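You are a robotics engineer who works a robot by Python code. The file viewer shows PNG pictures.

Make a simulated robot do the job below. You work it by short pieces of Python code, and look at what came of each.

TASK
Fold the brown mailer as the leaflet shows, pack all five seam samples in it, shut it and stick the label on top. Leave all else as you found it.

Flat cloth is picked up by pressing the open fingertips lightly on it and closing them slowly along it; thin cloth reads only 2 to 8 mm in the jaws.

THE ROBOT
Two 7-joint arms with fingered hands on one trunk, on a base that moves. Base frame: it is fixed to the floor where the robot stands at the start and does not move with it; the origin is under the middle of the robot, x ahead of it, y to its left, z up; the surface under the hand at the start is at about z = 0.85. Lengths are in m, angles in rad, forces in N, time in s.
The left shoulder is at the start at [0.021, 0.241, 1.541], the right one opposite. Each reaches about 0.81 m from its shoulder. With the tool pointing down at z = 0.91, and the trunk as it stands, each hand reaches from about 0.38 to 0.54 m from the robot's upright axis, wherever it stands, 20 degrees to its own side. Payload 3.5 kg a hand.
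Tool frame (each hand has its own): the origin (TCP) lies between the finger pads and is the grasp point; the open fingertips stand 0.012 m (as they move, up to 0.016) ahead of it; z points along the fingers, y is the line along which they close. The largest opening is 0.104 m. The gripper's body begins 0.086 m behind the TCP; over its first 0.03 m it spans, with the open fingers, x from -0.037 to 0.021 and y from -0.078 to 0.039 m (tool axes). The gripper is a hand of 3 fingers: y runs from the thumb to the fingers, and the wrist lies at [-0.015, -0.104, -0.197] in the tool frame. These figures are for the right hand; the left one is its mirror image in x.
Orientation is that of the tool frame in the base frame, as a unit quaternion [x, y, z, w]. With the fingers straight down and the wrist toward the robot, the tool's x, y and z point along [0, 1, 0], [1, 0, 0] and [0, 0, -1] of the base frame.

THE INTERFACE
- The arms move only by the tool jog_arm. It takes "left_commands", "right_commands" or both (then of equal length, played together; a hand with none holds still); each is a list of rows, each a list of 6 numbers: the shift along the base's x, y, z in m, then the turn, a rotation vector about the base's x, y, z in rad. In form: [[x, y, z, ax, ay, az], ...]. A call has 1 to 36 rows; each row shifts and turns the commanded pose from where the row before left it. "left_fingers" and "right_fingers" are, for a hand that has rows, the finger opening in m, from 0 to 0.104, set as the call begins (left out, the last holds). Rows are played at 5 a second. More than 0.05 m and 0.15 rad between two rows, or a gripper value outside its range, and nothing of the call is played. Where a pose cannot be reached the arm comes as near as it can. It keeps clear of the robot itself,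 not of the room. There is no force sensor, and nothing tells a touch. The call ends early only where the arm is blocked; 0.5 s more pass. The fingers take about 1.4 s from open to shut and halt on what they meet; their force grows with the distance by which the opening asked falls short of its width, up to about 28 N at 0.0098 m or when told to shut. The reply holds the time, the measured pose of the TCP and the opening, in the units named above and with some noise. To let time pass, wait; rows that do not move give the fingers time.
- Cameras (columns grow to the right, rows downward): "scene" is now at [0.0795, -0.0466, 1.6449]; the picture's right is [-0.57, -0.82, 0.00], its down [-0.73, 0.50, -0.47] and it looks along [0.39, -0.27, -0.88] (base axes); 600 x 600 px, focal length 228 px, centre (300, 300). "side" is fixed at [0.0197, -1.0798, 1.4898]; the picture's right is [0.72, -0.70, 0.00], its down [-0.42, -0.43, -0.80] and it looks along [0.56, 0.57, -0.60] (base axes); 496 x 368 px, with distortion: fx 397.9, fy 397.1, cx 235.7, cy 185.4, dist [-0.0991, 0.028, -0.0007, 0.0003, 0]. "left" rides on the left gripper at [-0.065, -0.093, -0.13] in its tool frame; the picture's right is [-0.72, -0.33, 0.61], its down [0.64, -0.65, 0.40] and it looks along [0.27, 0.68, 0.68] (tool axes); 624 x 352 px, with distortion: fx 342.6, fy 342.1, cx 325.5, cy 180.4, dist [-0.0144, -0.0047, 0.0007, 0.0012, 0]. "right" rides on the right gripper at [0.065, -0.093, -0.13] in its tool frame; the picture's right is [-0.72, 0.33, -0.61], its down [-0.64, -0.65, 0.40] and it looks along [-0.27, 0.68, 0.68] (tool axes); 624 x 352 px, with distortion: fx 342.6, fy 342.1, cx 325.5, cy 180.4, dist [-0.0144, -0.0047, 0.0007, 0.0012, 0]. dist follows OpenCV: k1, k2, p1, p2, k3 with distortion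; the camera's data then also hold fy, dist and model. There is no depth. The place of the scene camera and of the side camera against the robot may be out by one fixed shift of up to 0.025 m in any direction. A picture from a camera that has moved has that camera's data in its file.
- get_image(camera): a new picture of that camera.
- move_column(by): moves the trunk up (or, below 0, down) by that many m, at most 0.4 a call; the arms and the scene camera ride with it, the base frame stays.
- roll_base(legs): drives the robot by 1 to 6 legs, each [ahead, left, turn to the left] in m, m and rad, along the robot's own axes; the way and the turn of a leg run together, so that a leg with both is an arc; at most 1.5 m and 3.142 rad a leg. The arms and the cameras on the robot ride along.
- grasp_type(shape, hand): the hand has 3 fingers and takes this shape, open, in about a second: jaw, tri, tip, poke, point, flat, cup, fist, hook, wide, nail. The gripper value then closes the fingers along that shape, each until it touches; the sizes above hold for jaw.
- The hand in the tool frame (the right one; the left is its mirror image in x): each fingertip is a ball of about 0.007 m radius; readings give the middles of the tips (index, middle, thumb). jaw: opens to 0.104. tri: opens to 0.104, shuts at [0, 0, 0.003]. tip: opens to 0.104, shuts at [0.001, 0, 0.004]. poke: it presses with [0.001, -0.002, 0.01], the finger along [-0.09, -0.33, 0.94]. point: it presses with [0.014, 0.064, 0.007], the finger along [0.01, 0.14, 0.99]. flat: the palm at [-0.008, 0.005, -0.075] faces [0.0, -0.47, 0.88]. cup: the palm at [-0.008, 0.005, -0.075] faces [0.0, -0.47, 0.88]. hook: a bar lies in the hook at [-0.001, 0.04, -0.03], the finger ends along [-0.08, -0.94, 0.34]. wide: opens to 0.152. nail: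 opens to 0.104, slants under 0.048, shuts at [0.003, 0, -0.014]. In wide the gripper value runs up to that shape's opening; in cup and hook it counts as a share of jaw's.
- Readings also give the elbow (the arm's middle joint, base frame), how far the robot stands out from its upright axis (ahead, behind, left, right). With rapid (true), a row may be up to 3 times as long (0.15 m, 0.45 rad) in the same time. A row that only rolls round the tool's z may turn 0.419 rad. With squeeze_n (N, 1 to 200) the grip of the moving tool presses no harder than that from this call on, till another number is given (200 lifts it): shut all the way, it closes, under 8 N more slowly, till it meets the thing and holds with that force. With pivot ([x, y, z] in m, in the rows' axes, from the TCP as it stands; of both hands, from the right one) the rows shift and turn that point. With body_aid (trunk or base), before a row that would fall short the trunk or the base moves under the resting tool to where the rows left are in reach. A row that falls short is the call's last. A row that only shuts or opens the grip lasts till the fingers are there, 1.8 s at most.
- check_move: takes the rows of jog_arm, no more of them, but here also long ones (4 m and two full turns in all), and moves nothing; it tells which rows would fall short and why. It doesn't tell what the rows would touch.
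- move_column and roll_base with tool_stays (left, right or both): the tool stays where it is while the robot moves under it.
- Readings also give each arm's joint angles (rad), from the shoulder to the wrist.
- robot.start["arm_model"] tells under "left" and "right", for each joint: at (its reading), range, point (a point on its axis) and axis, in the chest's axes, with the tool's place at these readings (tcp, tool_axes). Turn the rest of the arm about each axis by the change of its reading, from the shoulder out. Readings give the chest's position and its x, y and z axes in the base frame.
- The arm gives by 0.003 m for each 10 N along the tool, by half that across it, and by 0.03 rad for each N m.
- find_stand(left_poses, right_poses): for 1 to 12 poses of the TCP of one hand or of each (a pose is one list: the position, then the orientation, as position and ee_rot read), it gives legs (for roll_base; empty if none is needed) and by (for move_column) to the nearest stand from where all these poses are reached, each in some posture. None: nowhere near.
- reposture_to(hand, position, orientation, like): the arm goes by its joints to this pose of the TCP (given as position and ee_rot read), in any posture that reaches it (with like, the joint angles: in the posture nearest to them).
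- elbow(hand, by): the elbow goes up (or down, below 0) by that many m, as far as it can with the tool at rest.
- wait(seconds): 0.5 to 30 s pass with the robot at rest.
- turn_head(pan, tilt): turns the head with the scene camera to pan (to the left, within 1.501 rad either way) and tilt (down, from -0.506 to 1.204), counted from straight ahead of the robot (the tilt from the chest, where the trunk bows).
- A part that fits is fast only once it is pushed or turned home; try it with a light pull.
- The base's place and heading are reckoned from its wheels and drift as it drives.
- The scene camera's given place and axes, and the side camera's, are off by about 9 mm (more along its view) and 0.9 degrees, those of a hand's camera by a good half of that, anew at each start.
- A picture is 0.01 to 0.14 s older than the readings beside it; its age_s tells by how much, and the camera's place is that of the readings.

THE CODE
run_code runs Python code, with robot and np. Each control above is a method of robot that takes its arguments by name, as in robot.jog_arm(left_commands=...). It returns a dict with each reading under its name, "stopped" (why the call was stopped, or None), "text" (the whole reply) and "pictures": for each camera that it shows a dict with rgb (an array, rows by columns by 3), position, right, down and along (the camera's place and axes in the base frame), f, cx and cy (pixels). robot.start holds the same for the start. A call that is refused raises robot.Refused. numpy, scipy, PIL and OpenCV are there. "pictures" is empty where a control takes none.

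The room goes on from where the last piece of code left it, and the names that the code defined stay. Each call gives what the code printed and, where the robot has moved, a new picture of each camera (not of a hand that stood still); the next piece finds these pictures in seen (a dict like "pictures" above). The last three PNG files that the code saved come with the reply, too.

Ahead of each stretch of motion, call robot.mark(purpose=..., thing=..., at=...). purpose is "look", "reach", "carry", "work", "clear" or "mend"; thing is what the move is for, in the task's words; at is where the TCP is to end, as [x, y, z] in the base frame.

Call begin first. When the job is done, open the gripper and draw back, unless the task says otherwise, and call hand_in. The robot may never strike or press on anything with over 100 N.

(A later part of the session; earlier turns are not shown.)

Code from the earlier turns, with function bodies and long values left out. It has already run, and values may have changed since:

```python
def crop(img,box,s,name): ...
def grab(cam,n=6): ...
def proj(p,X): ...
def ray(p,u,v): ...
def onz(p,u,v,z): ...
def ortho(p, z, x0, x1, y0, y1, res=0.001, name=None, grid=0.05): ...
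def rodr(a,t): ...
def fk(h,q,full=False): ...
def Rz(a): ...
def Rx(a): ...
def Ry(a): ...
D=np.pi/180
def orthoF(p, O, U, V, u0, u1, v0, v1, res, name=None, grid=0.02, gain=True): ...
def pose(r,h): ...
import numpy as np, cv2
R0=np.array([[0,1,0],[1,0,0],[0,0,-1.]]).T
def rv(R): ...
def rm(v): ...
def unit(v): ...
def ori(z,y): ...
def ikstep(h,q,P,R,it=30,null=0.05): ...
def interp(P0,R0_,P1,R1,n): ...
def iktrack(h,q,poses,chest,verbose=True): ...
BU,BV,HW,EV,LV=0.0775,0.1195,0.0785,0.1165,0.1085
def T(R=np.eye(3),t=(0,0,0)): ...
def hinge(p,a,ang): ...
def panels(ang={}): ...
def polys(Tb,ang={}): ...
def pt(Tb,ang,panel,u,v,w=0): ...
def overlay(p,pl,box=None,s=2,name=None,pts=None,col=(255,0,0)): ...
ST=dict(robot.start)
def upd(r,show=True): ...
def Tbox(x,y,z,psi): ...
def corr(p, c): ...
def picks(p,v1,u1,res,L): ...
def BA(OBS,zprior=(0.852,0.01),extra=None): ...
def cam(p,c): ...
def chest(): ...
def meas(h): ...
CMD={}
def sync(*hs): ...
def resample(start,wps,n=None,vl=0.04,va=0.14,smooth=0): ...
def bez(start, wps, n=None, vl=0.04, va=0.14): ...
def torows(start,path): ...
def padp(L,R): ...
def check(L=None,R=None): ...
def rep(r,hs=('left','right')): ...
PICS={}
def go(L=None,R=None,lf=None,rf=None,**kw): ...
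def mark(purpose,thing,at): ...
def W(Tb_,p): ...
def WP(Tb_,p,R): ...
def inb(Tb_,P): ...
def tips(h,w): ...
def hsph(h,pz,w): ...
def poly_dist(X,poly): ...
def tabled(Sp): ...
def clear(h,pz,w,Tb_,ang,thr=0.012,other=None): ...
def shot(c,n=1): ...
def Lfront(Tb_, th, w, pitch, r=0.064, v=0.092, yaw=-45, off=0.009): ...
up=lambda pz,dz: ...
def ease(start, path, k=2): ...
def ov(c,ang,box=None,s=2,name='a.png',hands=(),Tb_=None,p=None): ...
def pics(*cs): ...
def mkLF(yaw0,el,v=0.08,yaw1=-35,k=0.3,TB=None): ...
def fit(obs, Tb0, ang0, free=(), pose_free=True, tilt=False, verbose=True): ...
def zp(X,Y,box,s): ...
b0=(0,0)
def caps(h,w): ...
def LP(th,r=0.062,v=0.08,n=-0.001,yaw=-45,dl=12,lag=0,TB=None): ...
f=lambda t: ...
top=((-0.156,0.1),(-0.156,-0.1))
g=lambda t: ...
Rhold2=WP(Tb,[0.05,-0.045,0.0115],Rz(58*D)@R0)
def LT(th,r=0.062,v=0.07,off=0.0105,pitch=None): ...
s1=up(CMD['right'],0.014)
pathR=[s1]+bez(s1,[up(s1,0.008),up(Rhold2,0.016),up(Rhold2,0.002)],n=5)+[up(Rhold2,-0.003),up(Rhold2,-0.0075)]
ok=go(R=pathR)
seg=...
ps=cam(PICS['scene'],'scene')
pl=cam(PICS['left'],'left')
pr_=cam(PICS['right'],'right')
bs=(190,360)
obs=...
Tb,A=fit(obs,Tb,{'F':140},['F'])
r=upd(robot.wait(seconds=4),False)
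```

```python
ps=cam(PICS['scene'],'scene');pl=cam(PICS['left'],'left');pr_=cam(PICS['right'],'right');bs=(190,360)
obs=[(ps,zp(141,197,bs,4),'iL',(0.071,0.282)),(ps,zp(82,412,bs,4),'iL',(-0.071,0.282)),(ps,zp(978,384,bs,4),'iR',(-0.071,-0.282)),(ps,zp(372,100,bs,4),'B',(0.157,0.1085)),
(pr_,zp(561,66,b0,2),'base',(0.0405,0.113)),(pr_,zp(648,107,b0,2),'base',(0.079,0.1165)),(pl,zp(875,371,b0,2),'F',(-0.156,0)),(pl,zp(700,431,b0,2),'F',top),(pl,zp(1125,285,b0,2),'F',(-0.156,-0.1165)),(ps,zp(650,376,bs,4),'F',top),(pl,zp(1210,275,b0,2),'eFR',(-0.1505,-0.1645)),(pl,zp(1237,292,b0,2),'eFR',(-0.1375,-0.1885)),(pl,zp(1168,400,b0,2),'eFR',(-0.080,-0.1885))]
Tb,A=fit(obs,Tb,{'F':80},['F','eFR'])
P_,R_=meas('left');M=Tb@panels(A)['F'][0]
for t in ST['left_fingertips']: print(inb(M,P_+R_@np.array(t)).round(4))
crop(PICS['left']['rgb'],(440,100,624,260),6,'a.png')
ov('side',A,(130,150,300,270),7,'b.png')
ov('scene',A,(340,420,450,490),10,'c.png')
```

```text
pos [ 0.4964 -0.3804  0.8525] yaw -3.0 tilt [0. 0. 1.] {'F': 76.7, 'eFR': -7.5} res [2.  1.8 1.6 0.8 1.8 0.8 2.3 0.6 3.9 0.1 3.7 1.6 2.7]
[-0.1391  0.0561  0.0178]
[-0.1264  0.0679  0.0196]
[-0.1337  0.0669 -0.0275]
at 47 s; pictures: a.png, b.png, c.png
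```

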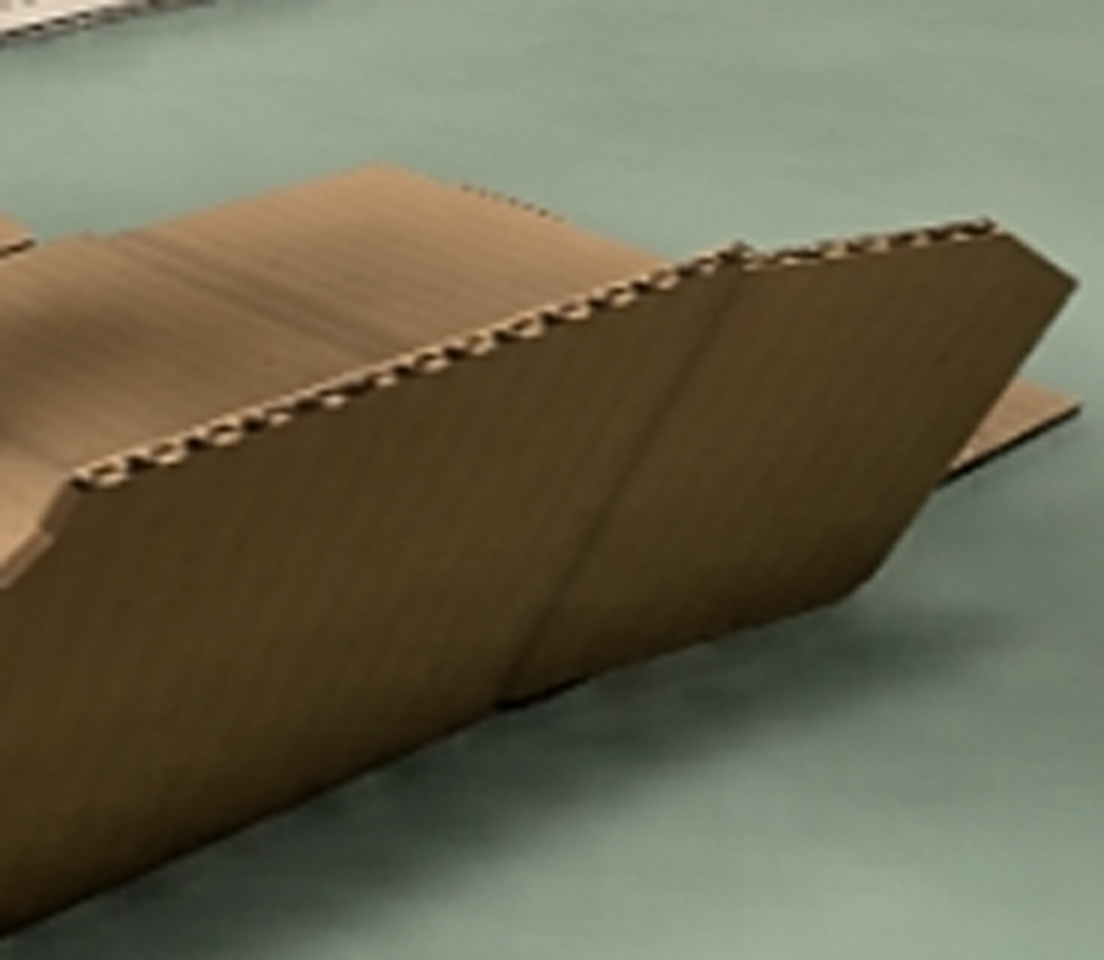

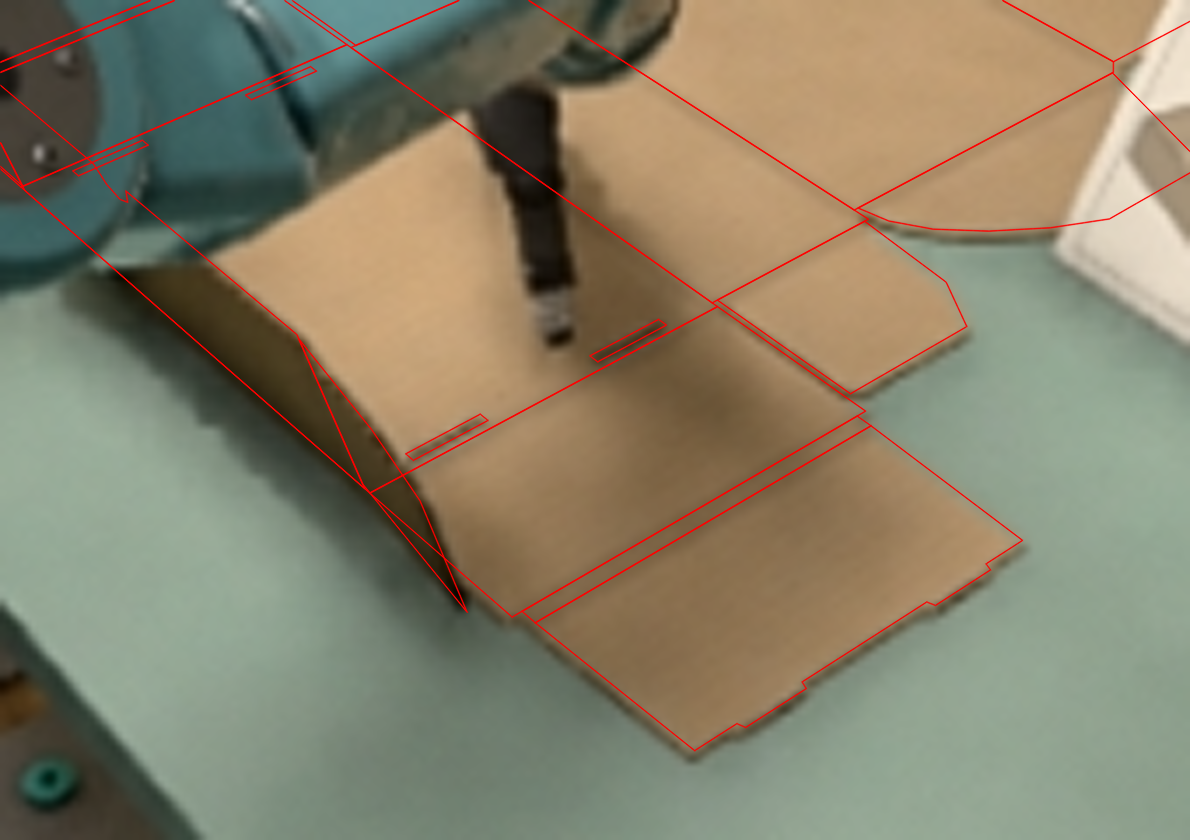

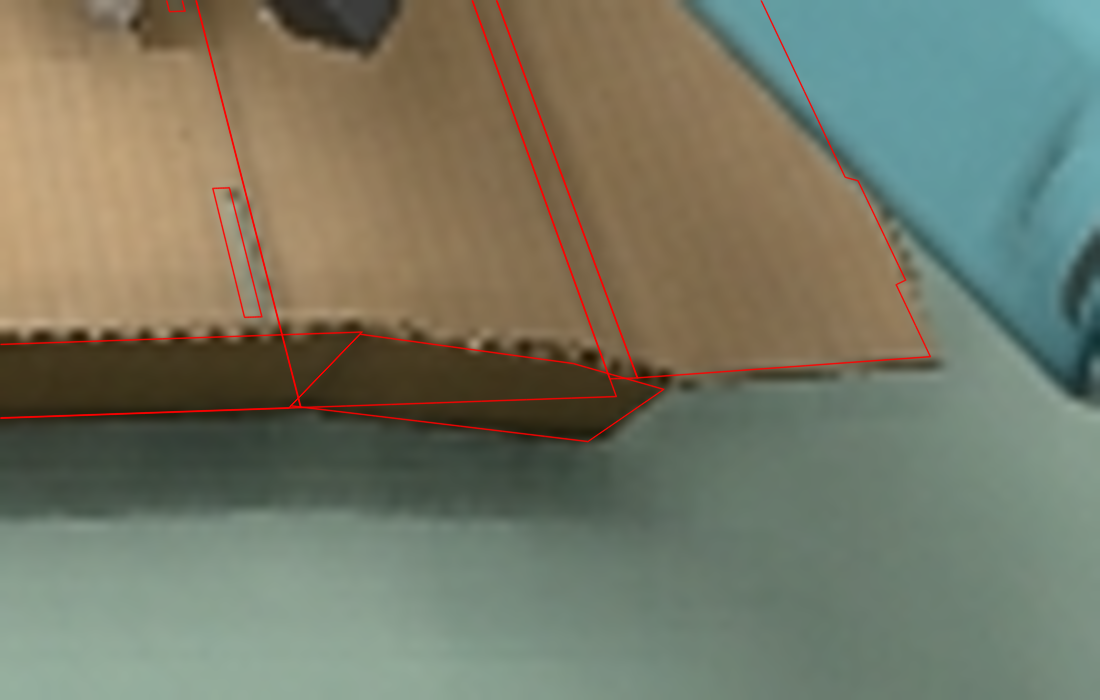

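```python
Tb=Tbox(0.4955,-0.3825,0.8525,-3.0*D); A={'F':77,'eFR':-7}
TBF=Tbox(0.357,-0.32,0.8525,-4.6*D)
def lifted(TB,h,gam,du=0):
    # front crease raised by h, floor sloping down to the back by gam
    return TB@T(t=(du,0,h))@hinge((-BU,0,0),(0,1,0),gam*D)
pin=LP(80,r=0.059,v=0.067,n=0.002,lag=8)
Tl=lifted(TBF,0.125,20)
rel=np.linalg.inv(Tb)@T(pin[1],pin[0])
def held(TB): M=TB@rel; return (M[:3,3],M[:3,:3])
print(pin[0],CMD['left'][0],rv(pin[1]@CMD['left'][1].T))
def RB(th,phi,el,r=0.066,v=-0.112,off=0.0095,w=0.07,TB=TBF,yaw=0):
    R=Rz(yaw*D)@Rx(-el*D)@Ry(-phi*D)@ori([0,1,0],[0,0,-1])
    tip=pt(np.eye(4),{'B':th},'B',BU+r,v,-off)
    return WP(TB,tip-R@tips('right',w)[1],R)
def RBt(th): return RB(th,np.interp(th,[25,138],[10,80]),np.interp(th,[25,90,138],[15,12,18]))
def Lpin(TB,u=-0.005,v=0.035,tilt=35,w=0.09,press=0):
    R=Ry(-tilt*D)@Rz(-90*D)@R0
    tp=tips('left',w); a=R@tp[0]-[0,0,0.007];b=R@tp[2]-[0,0,0.008]
    R=Rx(np.arctan2(a[2]-b[2],abs(a[1]-b[1])))@R
    a=R@tp[0]-[0,0,0.007];b=R@tp[2]-[0,0,0.008]
    return WP(TB,np.array([u,v,-press])-(a+b)/2,R)
LPIN=Lpin(TBF)
for th in (25,45,70,90,110,125,138):
    a={'F':77,'B':th}
    print(th,RBt(th)[0].round(3),clear('right',RBt(th),0.07,TBF,a,other=hsph('left',LPIN,0.09)),clear('left',LPIN,0.09,TBF,a))
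wait_=WP(TBF,[0.12,-0.26,0.19],Rx(-25*D)@Ry(-20*D)@ori([0,1,0],[0,0,-1]))
mid=WP(TBF,[0.16,-0.17,0.16],ori([0,0.5,-0.85],[1,0,0]))
iktrack('right',ST['right_joint angles'],[mid,wait_]+[RBt(t) for t in (25,70,110,138)],chest())
iktrack('left',ST['left_joint angles'],[pin,held(Tl),held(TBF),LPIN],chest());
```

```text
[ 0.4134091  -0.30902804  0.91311711] [ 0.40497583 -0.31083243  0.91115316] [ 0.00455775  0.09151647 -0.00519342]
25 [ 0.493 -0.436  0.915] {'B': '2(y41,z4)', 'lid': '7(y41,z4)', 'eBR': '-7(y45,z-55)', 'dR': '6(y48,z-25)', 'table': '8(y51,z-10)'} {'base': '0(y51,z3)', 'F': '9(y-28,z-109)', 'table': '2(y51,z3)'}
45 [ 0.473 -0.435  0.935] {'B': '2(y41,z4)', 'lid': '9(y41,z4)', 'eBR': '-4(y45,z-55)', 'dR': '8(y41,z-52)'} {'base': '0(y51,z3)', 'F': '9(y-28,z-109)', 'table': '2(y51,z3)'}
70 [ 0.44  -0.434  0.951] {'B': '2(y41,z4)', 'lid': '9(y41,z4)', 'eBR': '0(y45,z-55)', 'dR': '10(y41,z4)'} {'base': '0(y51,z3)', 'F': '9(y-28,z-109)', 'table': '2(y51,z3)'}
90 [ 0.41  -0.433  0.954] {'B': '2(y41,z4)', 'lid': '9(y41,z4)', 'eBR': '3(y45,z-55)', 'dR': '10(y41,z4)'} {'base': '0(y51,z3)', 'F': '9(y-28,z-109)', 'table': '2(y51,z3)'}
110 [ 0.38  -0.431  0.947] {'B': '2(y41,z4)', 'lid': '9(y41,z4)', 'eBR': '3(y41,z4)', 'dR': '9(y-3,z-97)'} {'base': '0(y51,z3)', 'F': '9(y-28,z-109)', 'table': '2(y51,z3)'}
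125 [ 0.359 -0.43   0.936] {'B': '2(y41,z4)', 'lid': '9(y41,z4)', 'eBR': '3(y41,z4)', 'dR': '-2(y-37,z-70)'} {'base': '0(y51,z3)', 'F': '9(y-28,z-109)', 'lid': '3(y-89,z-178)', 'tuck': '5(y-89,z-178)', 'dL': '0(y-89,z-178)', 'table': '2(y51,z3)'}
138 [ 0.344 -0.429  0.922] {'B': '2(y41,z4)', 'lid': '9(y41,z4)', 'eBR': '3(y41,z4)', 'dR': '-13(y-37,z-70)'} {'base': '0(y51,z3)', 'F': '9(y-28,z-109)', 'lid': '-35(y-75,z-159)', 'tuck': '-26(y-75,z-159)', 'dL': '-39(y-75,z-159)', 'table': '2(y51,z3)'}
r [ 0.44  0.48 -0.34  1.75  0.74 -1.15  0.6 ] err 0.000 0.00 elb [ 0.16 -0.37 -0.23] wr [ 0.41 -0.28 -0.14]
r [ 0.49  0.65 -0.15  1.62  1.17 -1.63  1.61] err 0.000 0.00 elb [ 0.16 -0.42 -0.2 ] wr [ 0.42 -0.4  -0.11]
r [ 0.55  0.3  -0.4   1.17  1.08 -1.31  1.62] err 0.000 0.00 elb [ 0.2  -0.32 -0.23] wr [ 0.47 -0.27 -0.25]
r [ 0.22  0.45 -0.35  1.65  1.11 -1.02  1.38] err 0.000 0.00 elb [ 0.11 -0.36 -0.26] wr [ 0.37 -0.28 -0.25]
r [-0.06  0.53 -0.33  1.82  1.23 -0.66  0.89] err 0.000 0.00 elb [ 0.03 -0.38 -0.27] wr [ 0.29 -0.29 -0.29]
r [-0.19  0.51 -0.31  1.77  1.59 -0.51  0.18] err 0.000 0.00 elb [-0.01 -0.38 -0.27] wr [ 0.25 -0.29 -0.34]
l [ 0.54  0.65 -1.24  1.74  0.04 -0.36  1.62] err 0.000 0.00 elb [ 0.16  0.4  -0.22] wr [ 0.31  0.18 -0.29]
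l [ 0.34  0.98 -0.83  2.42  0.75 -0.86  1.35] err 0.000 0.00 elb [ 0.1   0.48 -0.17] wr [ 0.24  0.24 -0.14]
l [-0.22  0.76 -0.68  2.11  0.28 -0.32  0.97] err 0.000 0.00 elb [-0.01  0.43 -0.23] wr [ 0.18  0.24 -0.3 ]
l [ 0.36  0.6  -1.16  1.88  0.29 -0.6  -0.54] err 0.000 0.00 elb [ 0.12  0.39 -0.24] wr [ 0.26  0.15 -0.29]
at 47 s; pictures: none, as the robot has not moved
```

```python
mark('reach','brown mailer front wall',pin[0])
go(L=resample(CMD['left'],[pin],n=2),lf=0.008)
go(L=[CMD['left']],lf=0.0,squeeze_n=200)
s1=up(CMD['right'],0.02)
pathR=[s1]+bez(s1,[up(s1,0.12),mid,wait_],vl=0.045)
print(len(pathR))
ctrl=[held(lifted(Tb,0.03,4,-0.05)),held(lifted(TBF,0.06,9)),held(Tl)]
pathL=[CMD['left']]*5+bez(CMD['left'],ctrl,n=len(pathR)-5)
check(L=pathL,R=pathR)
for a,b in zip(pathL,pathR):
    Tn=T(a[1],a[0])@np.linalg.inv(rel)
    print(a[0].round(3),b[0].round(3),clear('right',b,0.08,Tn,{'F':77,'B':12,'lid':8},thr=0.03,other=hsph('left',a,0)))
pics('left'); ov('left',A,None,2,'b.png',('left',))
```

```text
l P [ 0.4132 -0.3097  0.9124] err mm [-0.2 -0.7 -0.7] rot [ 0.003 -0.006 -0.002] w 0.0140 q [ 0.6   0.66 -1.32  1.74 -0.08 -0.36  1.78] 
    tips [[-0.0056, 0.0125, 0.0041], [0.0111, 0.0141, 0.0039], [-0.0004, -0.0148, 0.0027]]
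 t 47.5 chest z 1.3345 stopped None {"left joints allow a turn about the tool's z of": [5.411, -2.967]}
 l P [ 0.4129 -0.31    0.9121] err mm [-0.5 -1.  -1. ] rot [ 0.003 -0.006 -0.002] w 0.0017 q [ 0.6   0.66 -1.32  1.74 -0.08 -0.36  1.78] 
    tips [[-0.0058, 0.0014, 0.0033], [0.0107, 0.0019, 0.0013], [0.0001, -0.01, 0.0019]]
 t 48.8 chest z 1.3345 stopped None {"left joints allow a turn about the tool's z of": [5.411, -2.967]}
20
check(20 rows/1): every row is in reach
[ 0.413 -0.309  0.913] [ 0.538 -0.429  0.876] {'base': '13(y46,z3)', 'B': '12(y46,z3)', 'table': '15(y46,z3)'}
[ 0.413 -0.309  0.913] [ 0.536 -0.433  0.919] {}
[ 0.413 -0.309  0.913] [ 0.532 -0.442  0.947] {}
[ 0.413 -0.309  0.913] [ 0.528 -0.45   0.964] {}
[ 0.413 -0.309  0.913] [ 0.523 -0.458  0.976] {}
[ 0.403 -0.308  0.92 ] [ 0.519 -0.467  0.985] {}
[ 0.392 -0.305  0.926] [ 0.515 -0.476  0.992] {}
[ 0.381 -0.301  0.933] [ 0.51  -0.484  0.999] {}
[ 0.371 -0.296  0.939] [ 0.506 -0.493  1.004] {}
[ 0.361 -0.291  0.945] [ 0.502 -0.502  1.009] {}
[ 0.351 -0.286  0.951] [ 0.497 -0.51   1.013] {}
[ 0.341 -0.28   0.958] [ 0.493 -0.519  1.017] {}
[ 0.332 -0.275  0.965] [ 0.488 -0.528  1.021] {}
[ 0.323 -0.269  0.972] [ 0.484 -0.537  1.024] {}
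[ 0.315 -0.263  0.981] [ 0.479 -0.545  1.028] {}
[ 0.308 -0.258  0.99 ] [ 0.474 -0.554  1.031] {}
[ 0.302 -0.253  1.   ] [ 0.47  -0.563  1.034] {}
[ 0.299 -0.249  1.012] [ 0.465 -0.571  1.037] {}
[ 0.297 -0.247  1.025] [ 0.46 -0.58  1.04] {}
[ 0.298 -0.246  1.037] [ 0.456 -0.589  1.042] {}
at 49 s; pictures: scene, left, side, b.png
```

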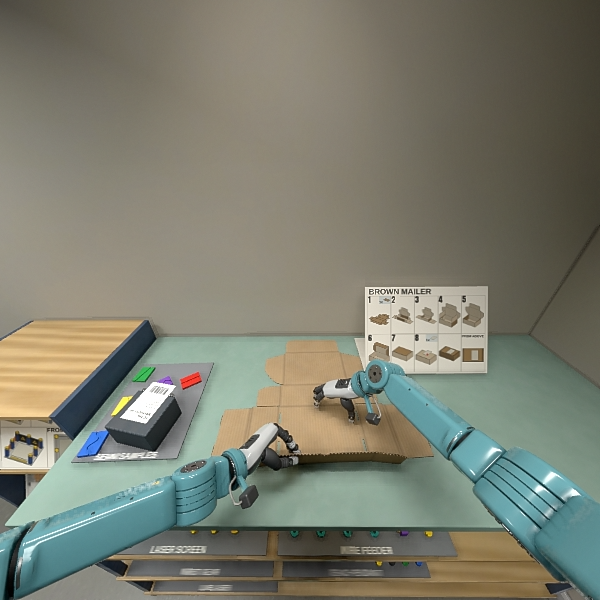

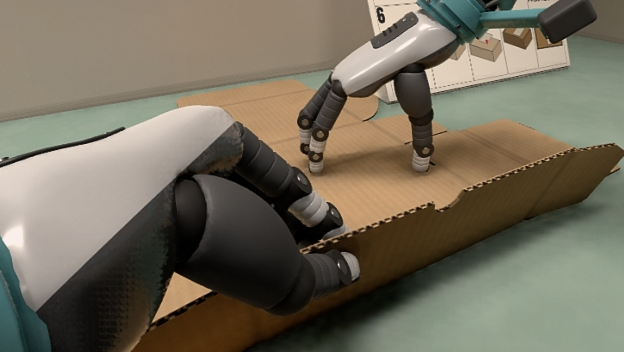

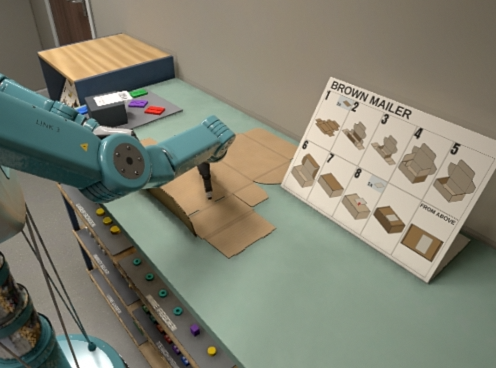

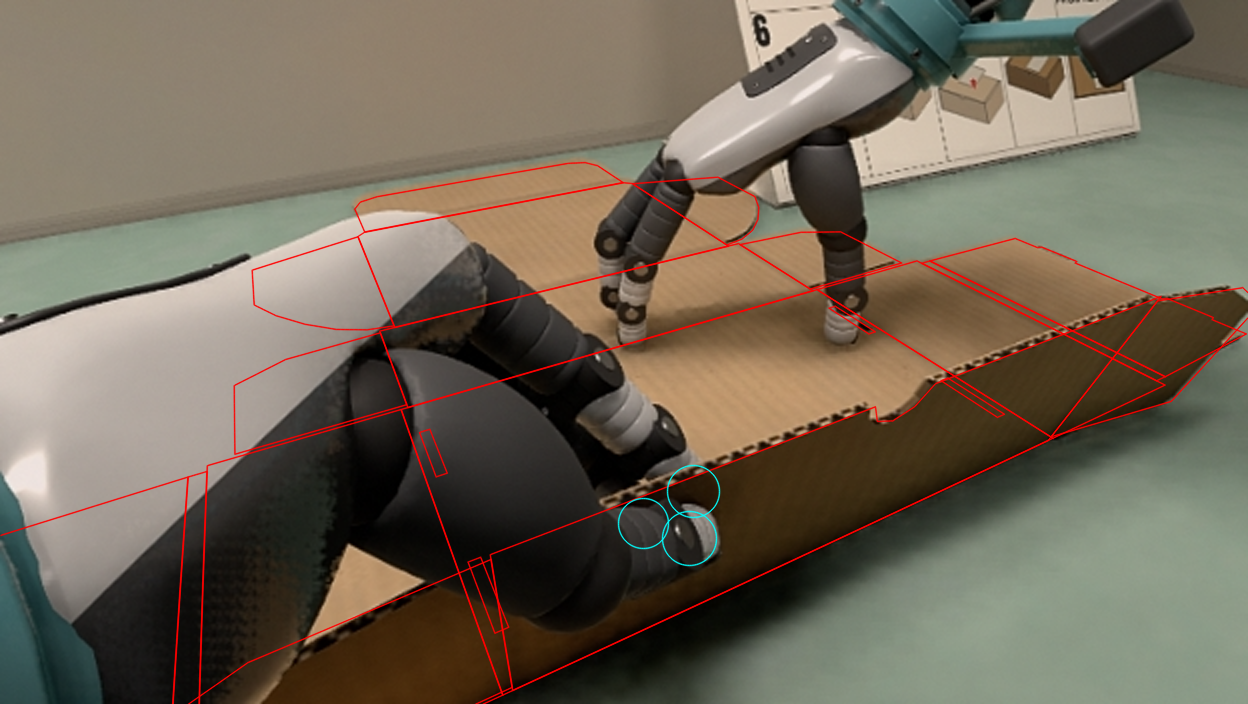

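```python
mark('carry','brown mailer',pathL[-1][0])
go(L=pathL,R=pathR,rf=0.07)
pics()
A={'F':77,'B':12,'lid':8}
ov('scene',A,(150,330,480,600),3.5,'a.png',('left','right'),Tb_=Tl)
ov('side',A,(40,60,340,300),4,'b.png',('left','right'),Tb_=Tl)
ov('right',A,None,2,'c.png',('right',),Tb_=Tl)
```

```text
l P [ 0.2969 -0.2462  1.0353] err mm [-1.3 -0.2 -2. ] rot [ 0.002 -0.006 -0.   ] w 0.0001 q [ 0.88  1.11 -1.47  2.42  0.53 -0.66  1.74] 
    tips [[-0.0066, 0.001, 0.0033], [0.0079, 0.0018, 0.0022], [-0.0013, -0.0102, 0.002]]
 r P [ 0.4568 -0.59    1.0423] err mm [ 1.  -1.2 -0.2] rot [ 0.005 -0.001  0.005] w 0.0708 q [ 0.47  0.55 -0.04  1.61  1.08 -1.72  1.56] 
    tips [[0.0063, 0.0423, 0.0042], [-0.0114, 0.0419, 0.0038], [0.0, -0.0434, 0.0033]]
 t 53.9 chest z 1.3359 stopped None {"left joints allow a turn about the tool's z of": [6.283, -1.745], "right joints allow a turn about the tool's z of": [1.396, -2.443]}
at 54 s; pictures: scene, right, left, side, a.png, b.png, c.png
```

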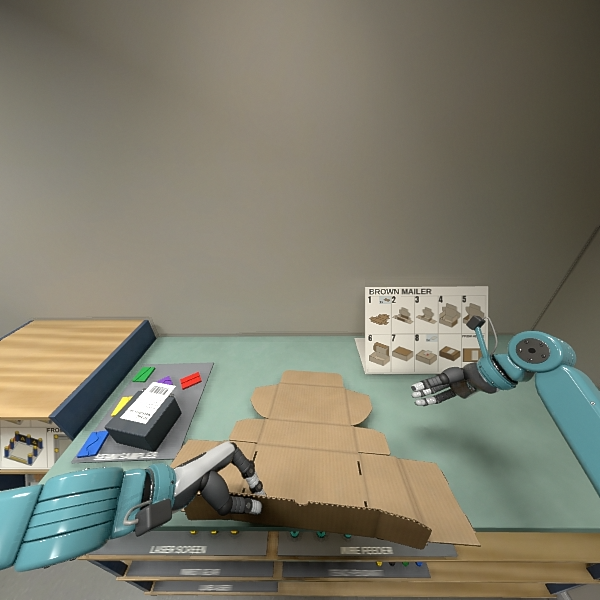

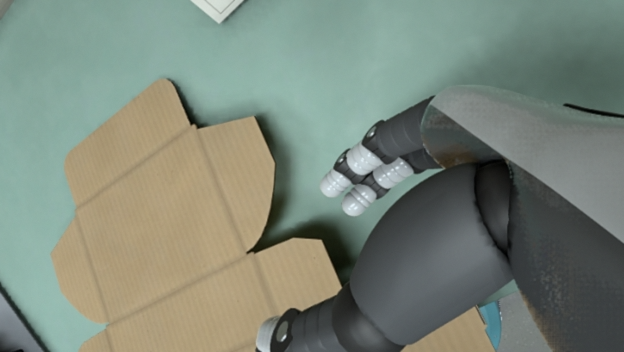

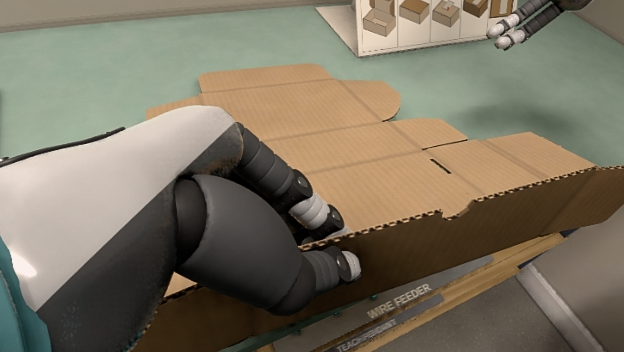

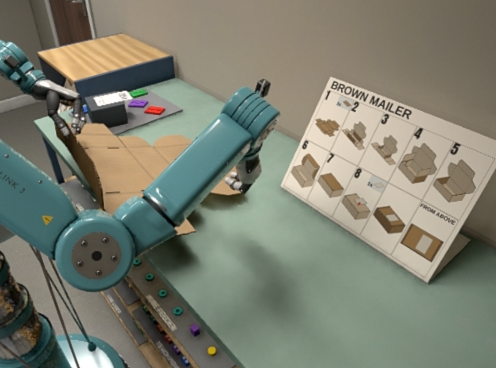

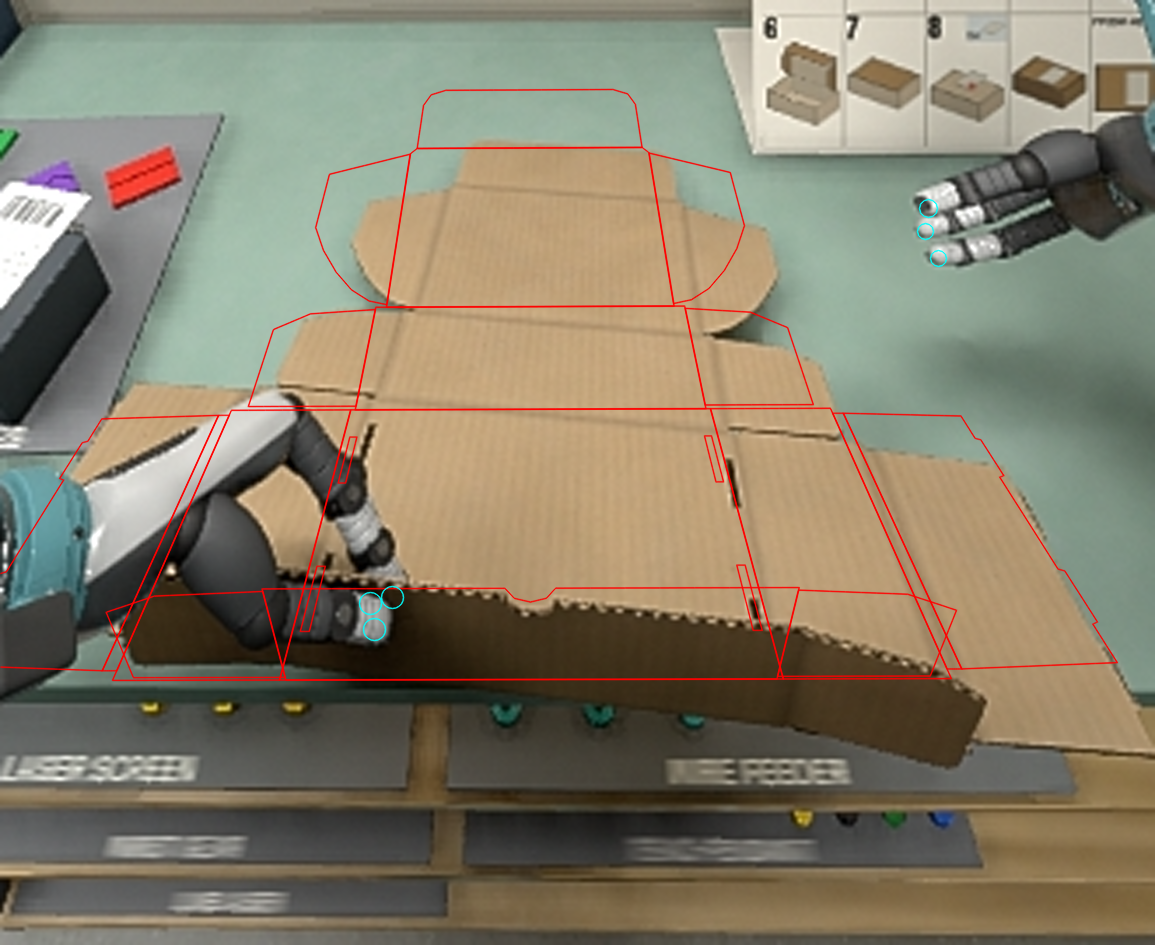

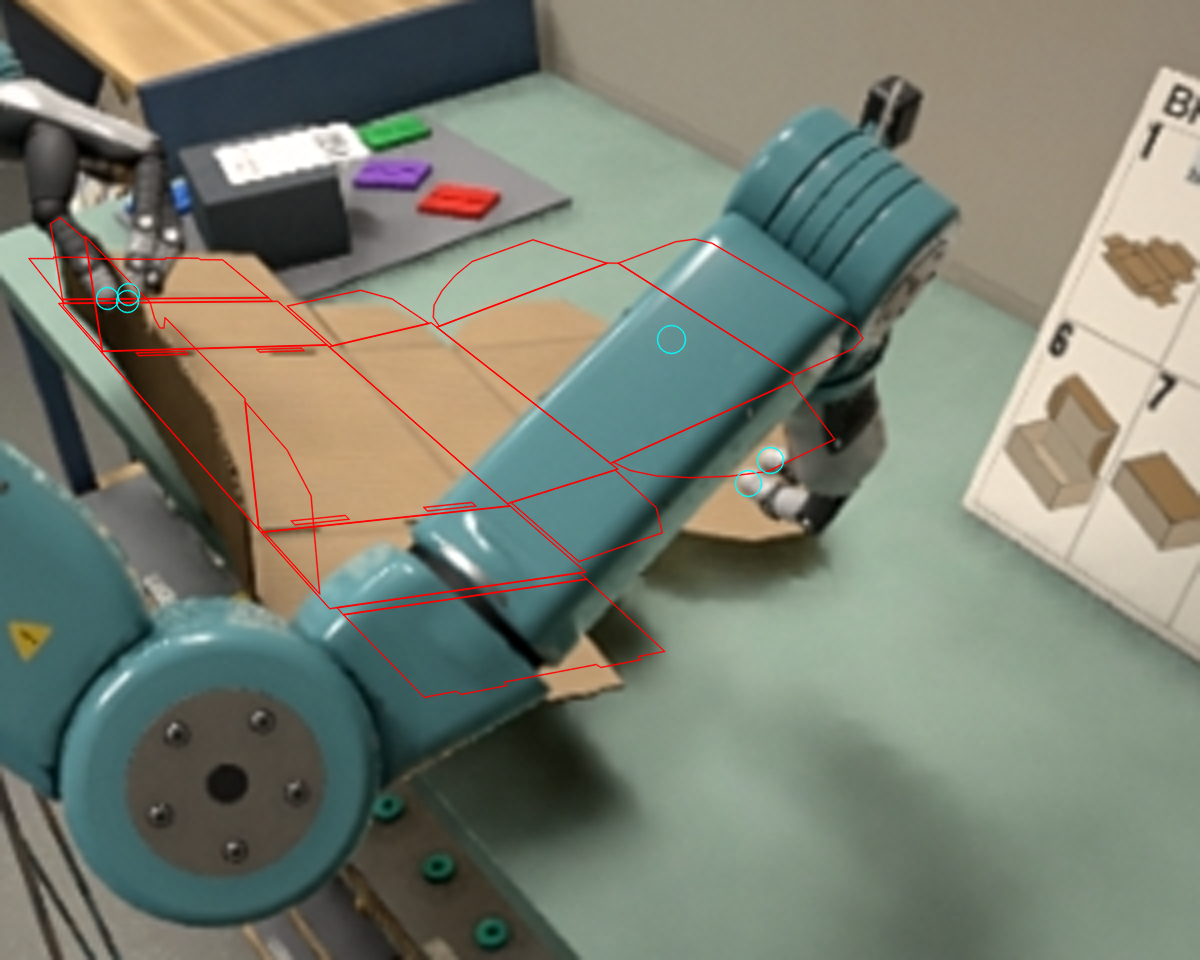

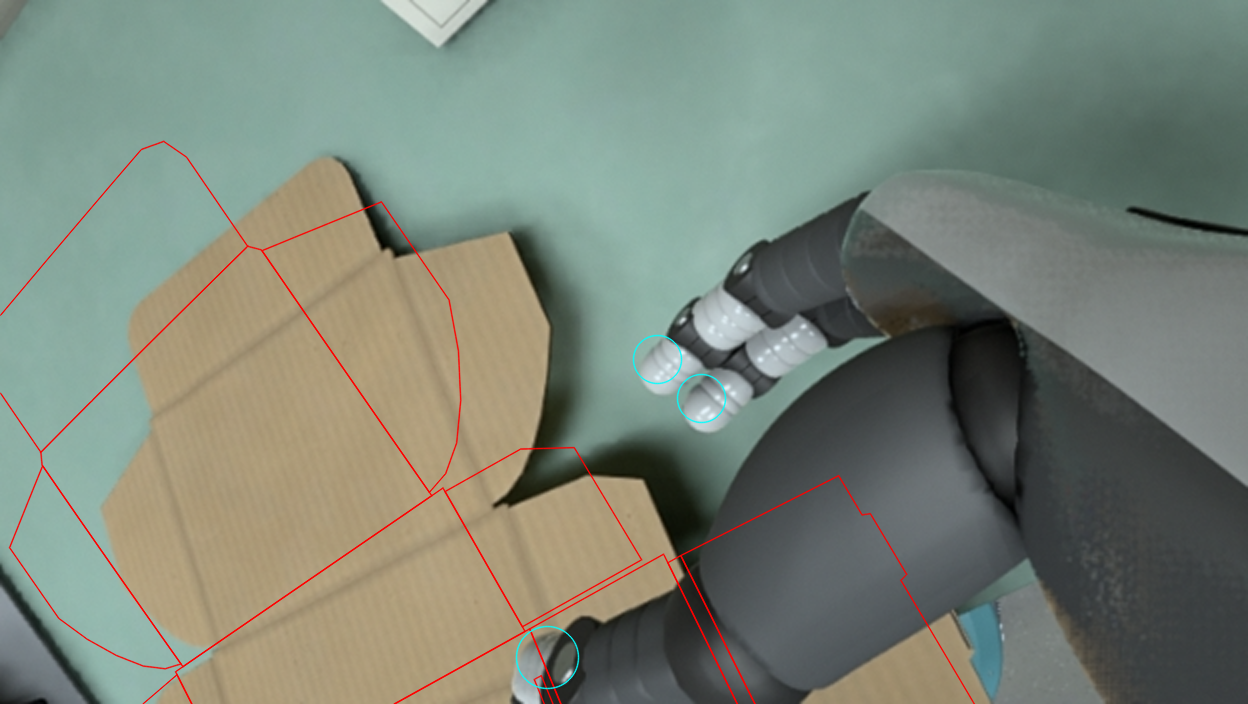

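```python
ps=cam(PICS['scene'],'scene');pl=cam(PICS['left'],'left');pr_=cam(PICS['right'],'right');pd=cam(PICS['side'],'side');bs=(150,330);s_=3.5
obs=[(ps,zp(133,384,bs,s_),'iL',(0.071,0.282)),(ps,zp(997,464,bs,s_),'iR',(0.071,-0.282)),(ps,zp(412,309,bs,s_),'B',(0.157,0.1085)),(ps,zp(706,334,bs,s_),'B',(0.157,-0.1085)),(ps,zp(730,429,bs,s_),'base',(0.079,-0.1165)),(ps,zp(375,396,bs,s_),'base',(0.079,0.1165)),(ps,zp(733,483,bs,s_),'base',(0.0405,-0.113)),
(ps,zp(456,187,bs,s_),'lid',(0.3075,0.103)),(ps,zp(678,201,bs,s_),'lid',(0.3075,-0.103)),(ps,zp(530,602,bs,s_),'F',(-0.156,0)),(ps,zp(800,629,bs,s_),'F',(-0.156,-0.1165)),(ps,zp(785,727,bs,s_),'base',(-0.0785,-0.1165)),(ps,zp(985,702,bs,s_),'eFR',(-0.1375,-0.1885)),
(pr_,zp(495,506,b0,2),'B',(0.157,-0.1085)),(pr_,zp(385,249,b0,2),'lid',(0.3075,-0.103)),(pr_,zp(153,413,b0,2),'lid',(0.3075,0.103)),(pr_,zp(210,647,b0,2),'B',(0.157,0.1085)),(pr_,zp(643,480,b0,2),'eBR',(0.1375,-0.1885)),(pr_,zp(511,233,b0,2),'dR',(0.279,-0.1775)),(pr_,zp(551,326,b0,2),'dR',(0.225,-0.1775)),(pr_,zp(230,218,b0,2),'tuck',((0.3805,0),(0.3805,0.1))),
(pl,np.array([440,166.]),'base',(0.0405,-0.113)),(pl,np.array([455,207.]),'F',(-0.156,0)),(pl,np.array([420,149.]),'base',(0.079,-0.1165)),(pl,np.array([381,121.]),'B',(0.157,-0.1085)),(pl,np.array([528,132.]),'iR',(0.071,-0.282)),(pd,zp(292,529,(40,60),4),'base',(-0.0405,-0.113)),(pd,zp(622,685,(40,60),4),'iR',(0.071,-0.282))]
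Tl2,A=fit(obs,Tl,{'F':77,'B':5,'lid':3},['F','B','lid','tuck','eFR','sR','sL','eBR','dR'],tilt=True)
for n,pan,uv in [('ear tip low','eBR',(0.08,-0.1885)),('ear tip','eBR',(0.1375,-0.1885)),('wall corner','B',(0.145,-0.1165)),('dust','dR',(0.225,-0.1775)),('wing','sR',(0.0775,-0.199)),('wing end','iR',(0.071,-0.282)),('far','tuck',(0.38,0)),('front','base',(-0.0775,0))]:
    print(n,pt(Tl2,A,pan,*uv).round(4))
ov('scene',A,(150,330,480,600),3.5,'a.png',('left','right'),Tb_=Tl2)
ov('right',A,None,2,'c.png',('right',),Tb_=Tl2)
```

```text
pos [ 0.3455 -0.322   0.953 ] yaw -9.6 tilt [ 0.291 -0.053  0.955] {'F': 82.2, 'B': -2.2, 'lid': 3.4, 'tuck': 6.8, 'eFR': -6.6, 'sR': -1.2, 'sL': -0.5, 'eBR': -12.8, 'dR': -9.0} res [1.9 1.6 1.5 2.7 1.5 1.3 1.4 1.9 2.6 1.4 1.3 3.2 2.1 5.1 2.5 0.5 1.1 3.1
 2.4 3.1 0.  1.2 1.6 2.4 2.2 3.2 0.7 0.2]
ear tip low [ 0.3843 -0.5179  0.9135]
ear tip [ 0.4377 -0.5269  0.8944]
wall corner [ 0.4617 -0.4598  0.9072]
dust [ 0.5242 -0.5313  0.8737]
wing [ 0.3846 -0.5304  0.9277]
wing end [ 0.364  -0.6111  0.9277]
far [ 0.7055 -0.3829  0.8501]
front [ 0.2725 -0.3097  0.976 ]
at 54 s; pictures: a.png, c.png
```

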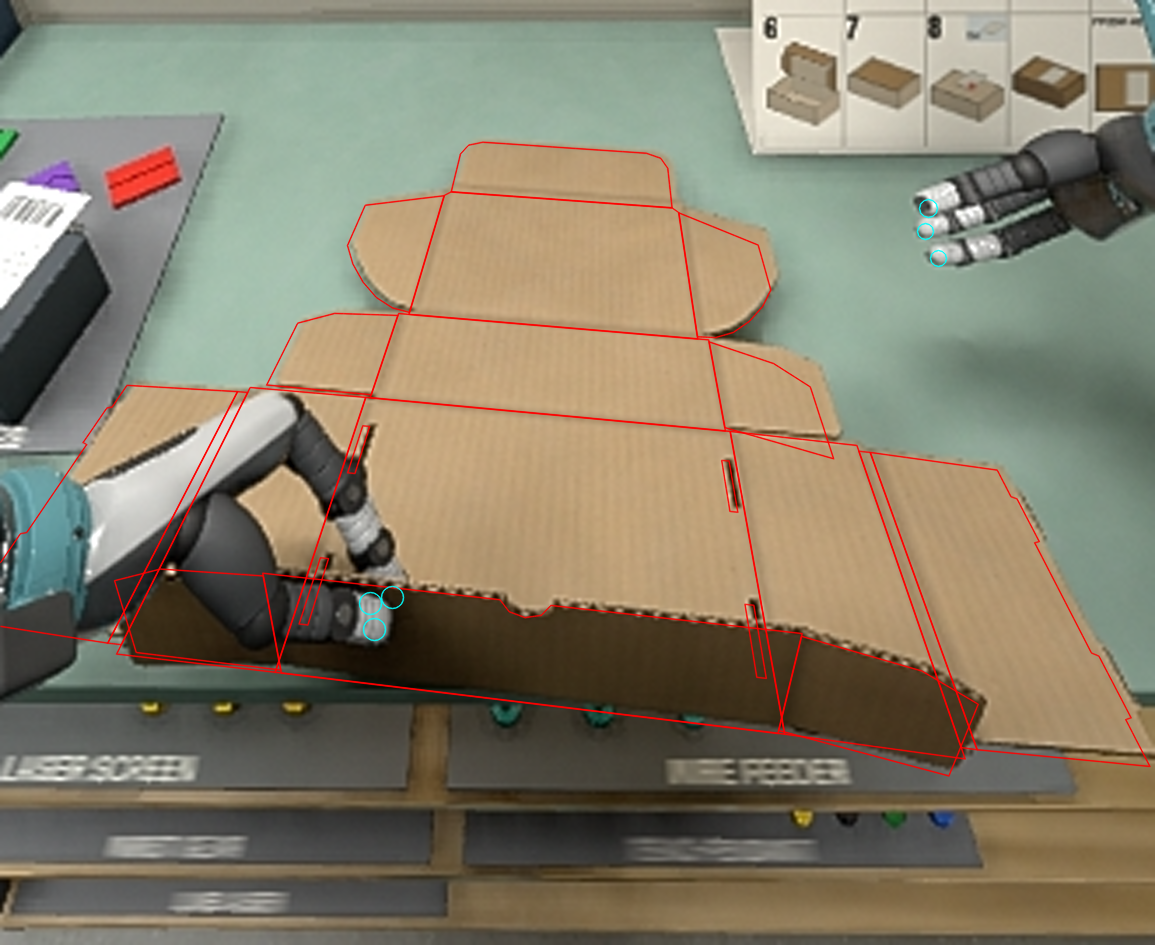

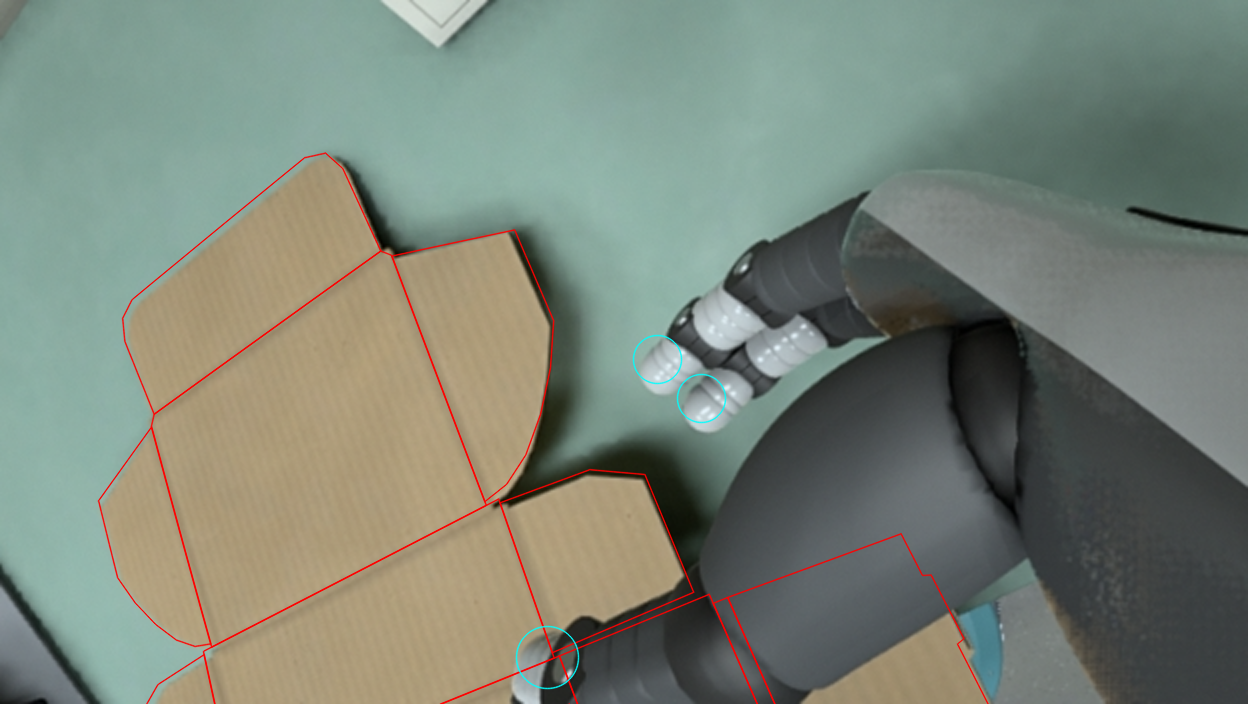

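```python
STORE=[]
def pics(*cs):
    for c in cs or ['scene','side','left','right']:
        PICS[c]=robot.get_image(camera=c)['pictures'][c]; STORE.append((c,ST['clock'],PICS[c]))
far=pt(Tl2,A,'tuck',0.38,0)
Tl3=hinge(far,(0,0,1),5.0*D)@Tl2
TBF=Tbox(0.3545,-0.352,0.8525,-4.6*D)
AL={'F':82,'B':0,'lid':2,'tuck':5,'eBR':-3,'dR':-3}
pinpt=np.linalg.inv(Tl2)@np.r_[CMD['left'][0],1]
Lnew=((Tl3@pinpt)[:3]+[0.004,0,0],CMD['left'][1]); Tl3[0,3]+=0.004
print(Lnew[0]-CMD['left'][0],pt(Tl3,AL,'base',-BU,0),pt(TBF,AL,'base',-BU,0))
def RB(th,phi,el,r=0.066,v=-0.110,off=0.0095,w=0.07,TB=None,yaw=0):
    R=Rz(yaw*D)@Rx(-el*D)@Ry(-phi*D)@ori([0,1,0],[0,0,-1])
    tip=pt(np.eye(4),{'B':th},'B',BU+r,v,-off)
    return WP(TBF if TB is None else TB,tip-R@tips('right',w)[1],R)
insR=RB(23,5,15); preR=RB(23,5,15,v=-0.225)
pathR=bez(CMD['right'],[(preR[0]+[0,-0.03,0.07],preR[1]),(preR[0]+[0,-0.015,0.01],preR[1]),up(preR,0.003)],vl=0.03)
pathL=resample(CMD['left'],[Lnew],n=len(pathR))
ins=resample(pathR[-1],[insR],n=6)
check(L=pathL,R=pathR+ins)
for b in pathR+ins: print(b[0].round(3),clear('right',b,0.07,Tl3,AL,thr=0.025))
```

```text
[-6.38631039e-03 -3.60245223e-02 -2.22044605e-16] [ 0.27180102 -0.34767944  0.97599813] [ 0.27724964 -0.34578458  0.8525    ]
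check(11 rows/1): every row is in reach
[ 0.466 -0.596  1.018] {}
[ 0.475 -0.6    0.992] {}
[ 0.481 -0.6    0.965] {}
[ 0.485 -0.595  0.938] {}
[ 0.486 -0.581  0.915] {'table': '9(y51,z-10)'}
[ 0.487 -0.562  0.914] {'table': '9(y51,z-10)'}
[ 0.489 -0.543  0.914] {'table': '8(y51,z-10)'}
[ 0.49  -0.524  0.913] {'dR': '20(y41,z4)', 'table': '8(y51,z-10)'}
[ 0.492 -0.505  0.913] {'dR': '18(y43,z0)', 'table': '7(y51,z-10)'}
[ 0.494 -0.486  0.912] {'eBR': '11(y22,z-85)', 'dR': '12(y46,z-41)', 'table': '7(y51,z-10)'}
[ 0.495 -0.466  0.912] {'lid': '22(y41,z4)', 'eBR': '0(y22,z-85)', 'dR': '2(y41,z-52)', 'table': '6(y51,z-10)'}
at 54 s; pictures: scene, side
```

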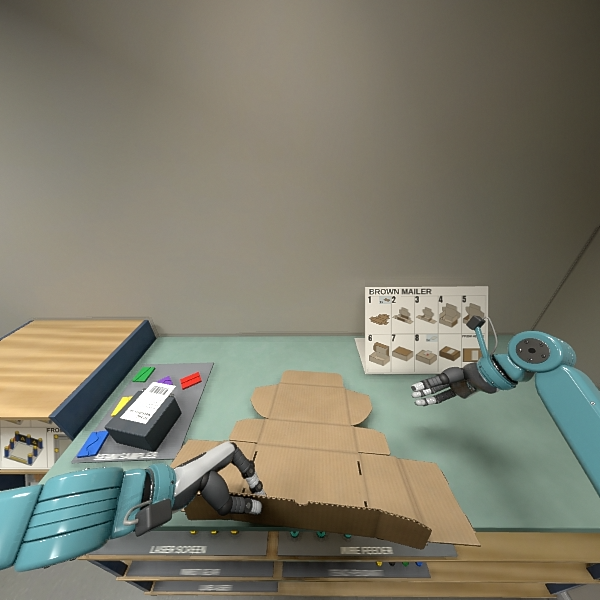

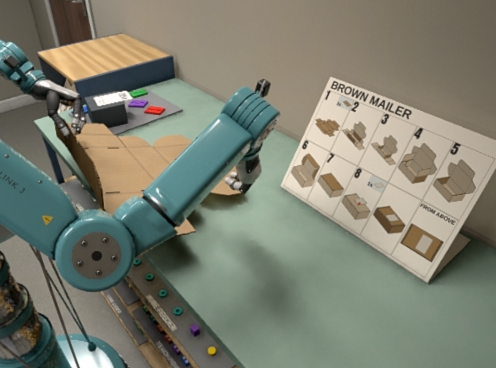

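```python
Lnew=(CMD['left'][0]+[-0.001,-0.036,0],CMD['left'][1]); Tl3[0,3]+=0.0054
pathR=ease(CMD['right'],pathR,2); pathL=resample(CMD['left'],[Lnew],n=len(pathR)-2)
mark('reach','brown mailer back wall',pathR[-1][0])
go(L=pathL,R=pathR)
pics()
ov('scene',AL,(150,330,480,600),3.5,'a.png',('left','right'),Tb_=Tl3)
ov('left',AL,None,2,'b.png',('left','right'),Tb_=Tl3)
ov('right',AL,None,2,'c.png',('right',),Tb_=Tl3)
```

```text
l P [ 0.2972 -0.2815  1.0372] err mm [ 0.   0.5 -0.1] rot [ 0.002 -0.005  0.002] w 0.0001 q [ 0.86  0.96 -1.44  2.4   0.48 -0.78  1.8 ] 
    tips [[-0.0056, 0.0025, 0.0042], [0.0087, 0.0008, 0.0019], [-0.0013, -0.0102, 0.002]]
 r P [ 0.4874 -0.5802  0.9134] err mm [ 1.6  0.9 -1.5] rot [-0.001 -0.005 -0.003] w 0.0708 q [ 0.64  0.4  -0.11  0.87  1.06 -1.53  1.31] 
    tips [[0.0063, 0.0423, 0.0042], [-0.0114, 0.0419, 0.0038], [0.0, -0.0434, 0.0033]]
 t 55.8 chest z 1.3359 stopped None {"left joints allow a turn about the tool's z of": [6.283, -1.745], "right joints allow a turn about the tool's z of": [0.349, -1.571]}
at 56 s; pictures: scene, right, left, side, a.png, b.png, c.png
```

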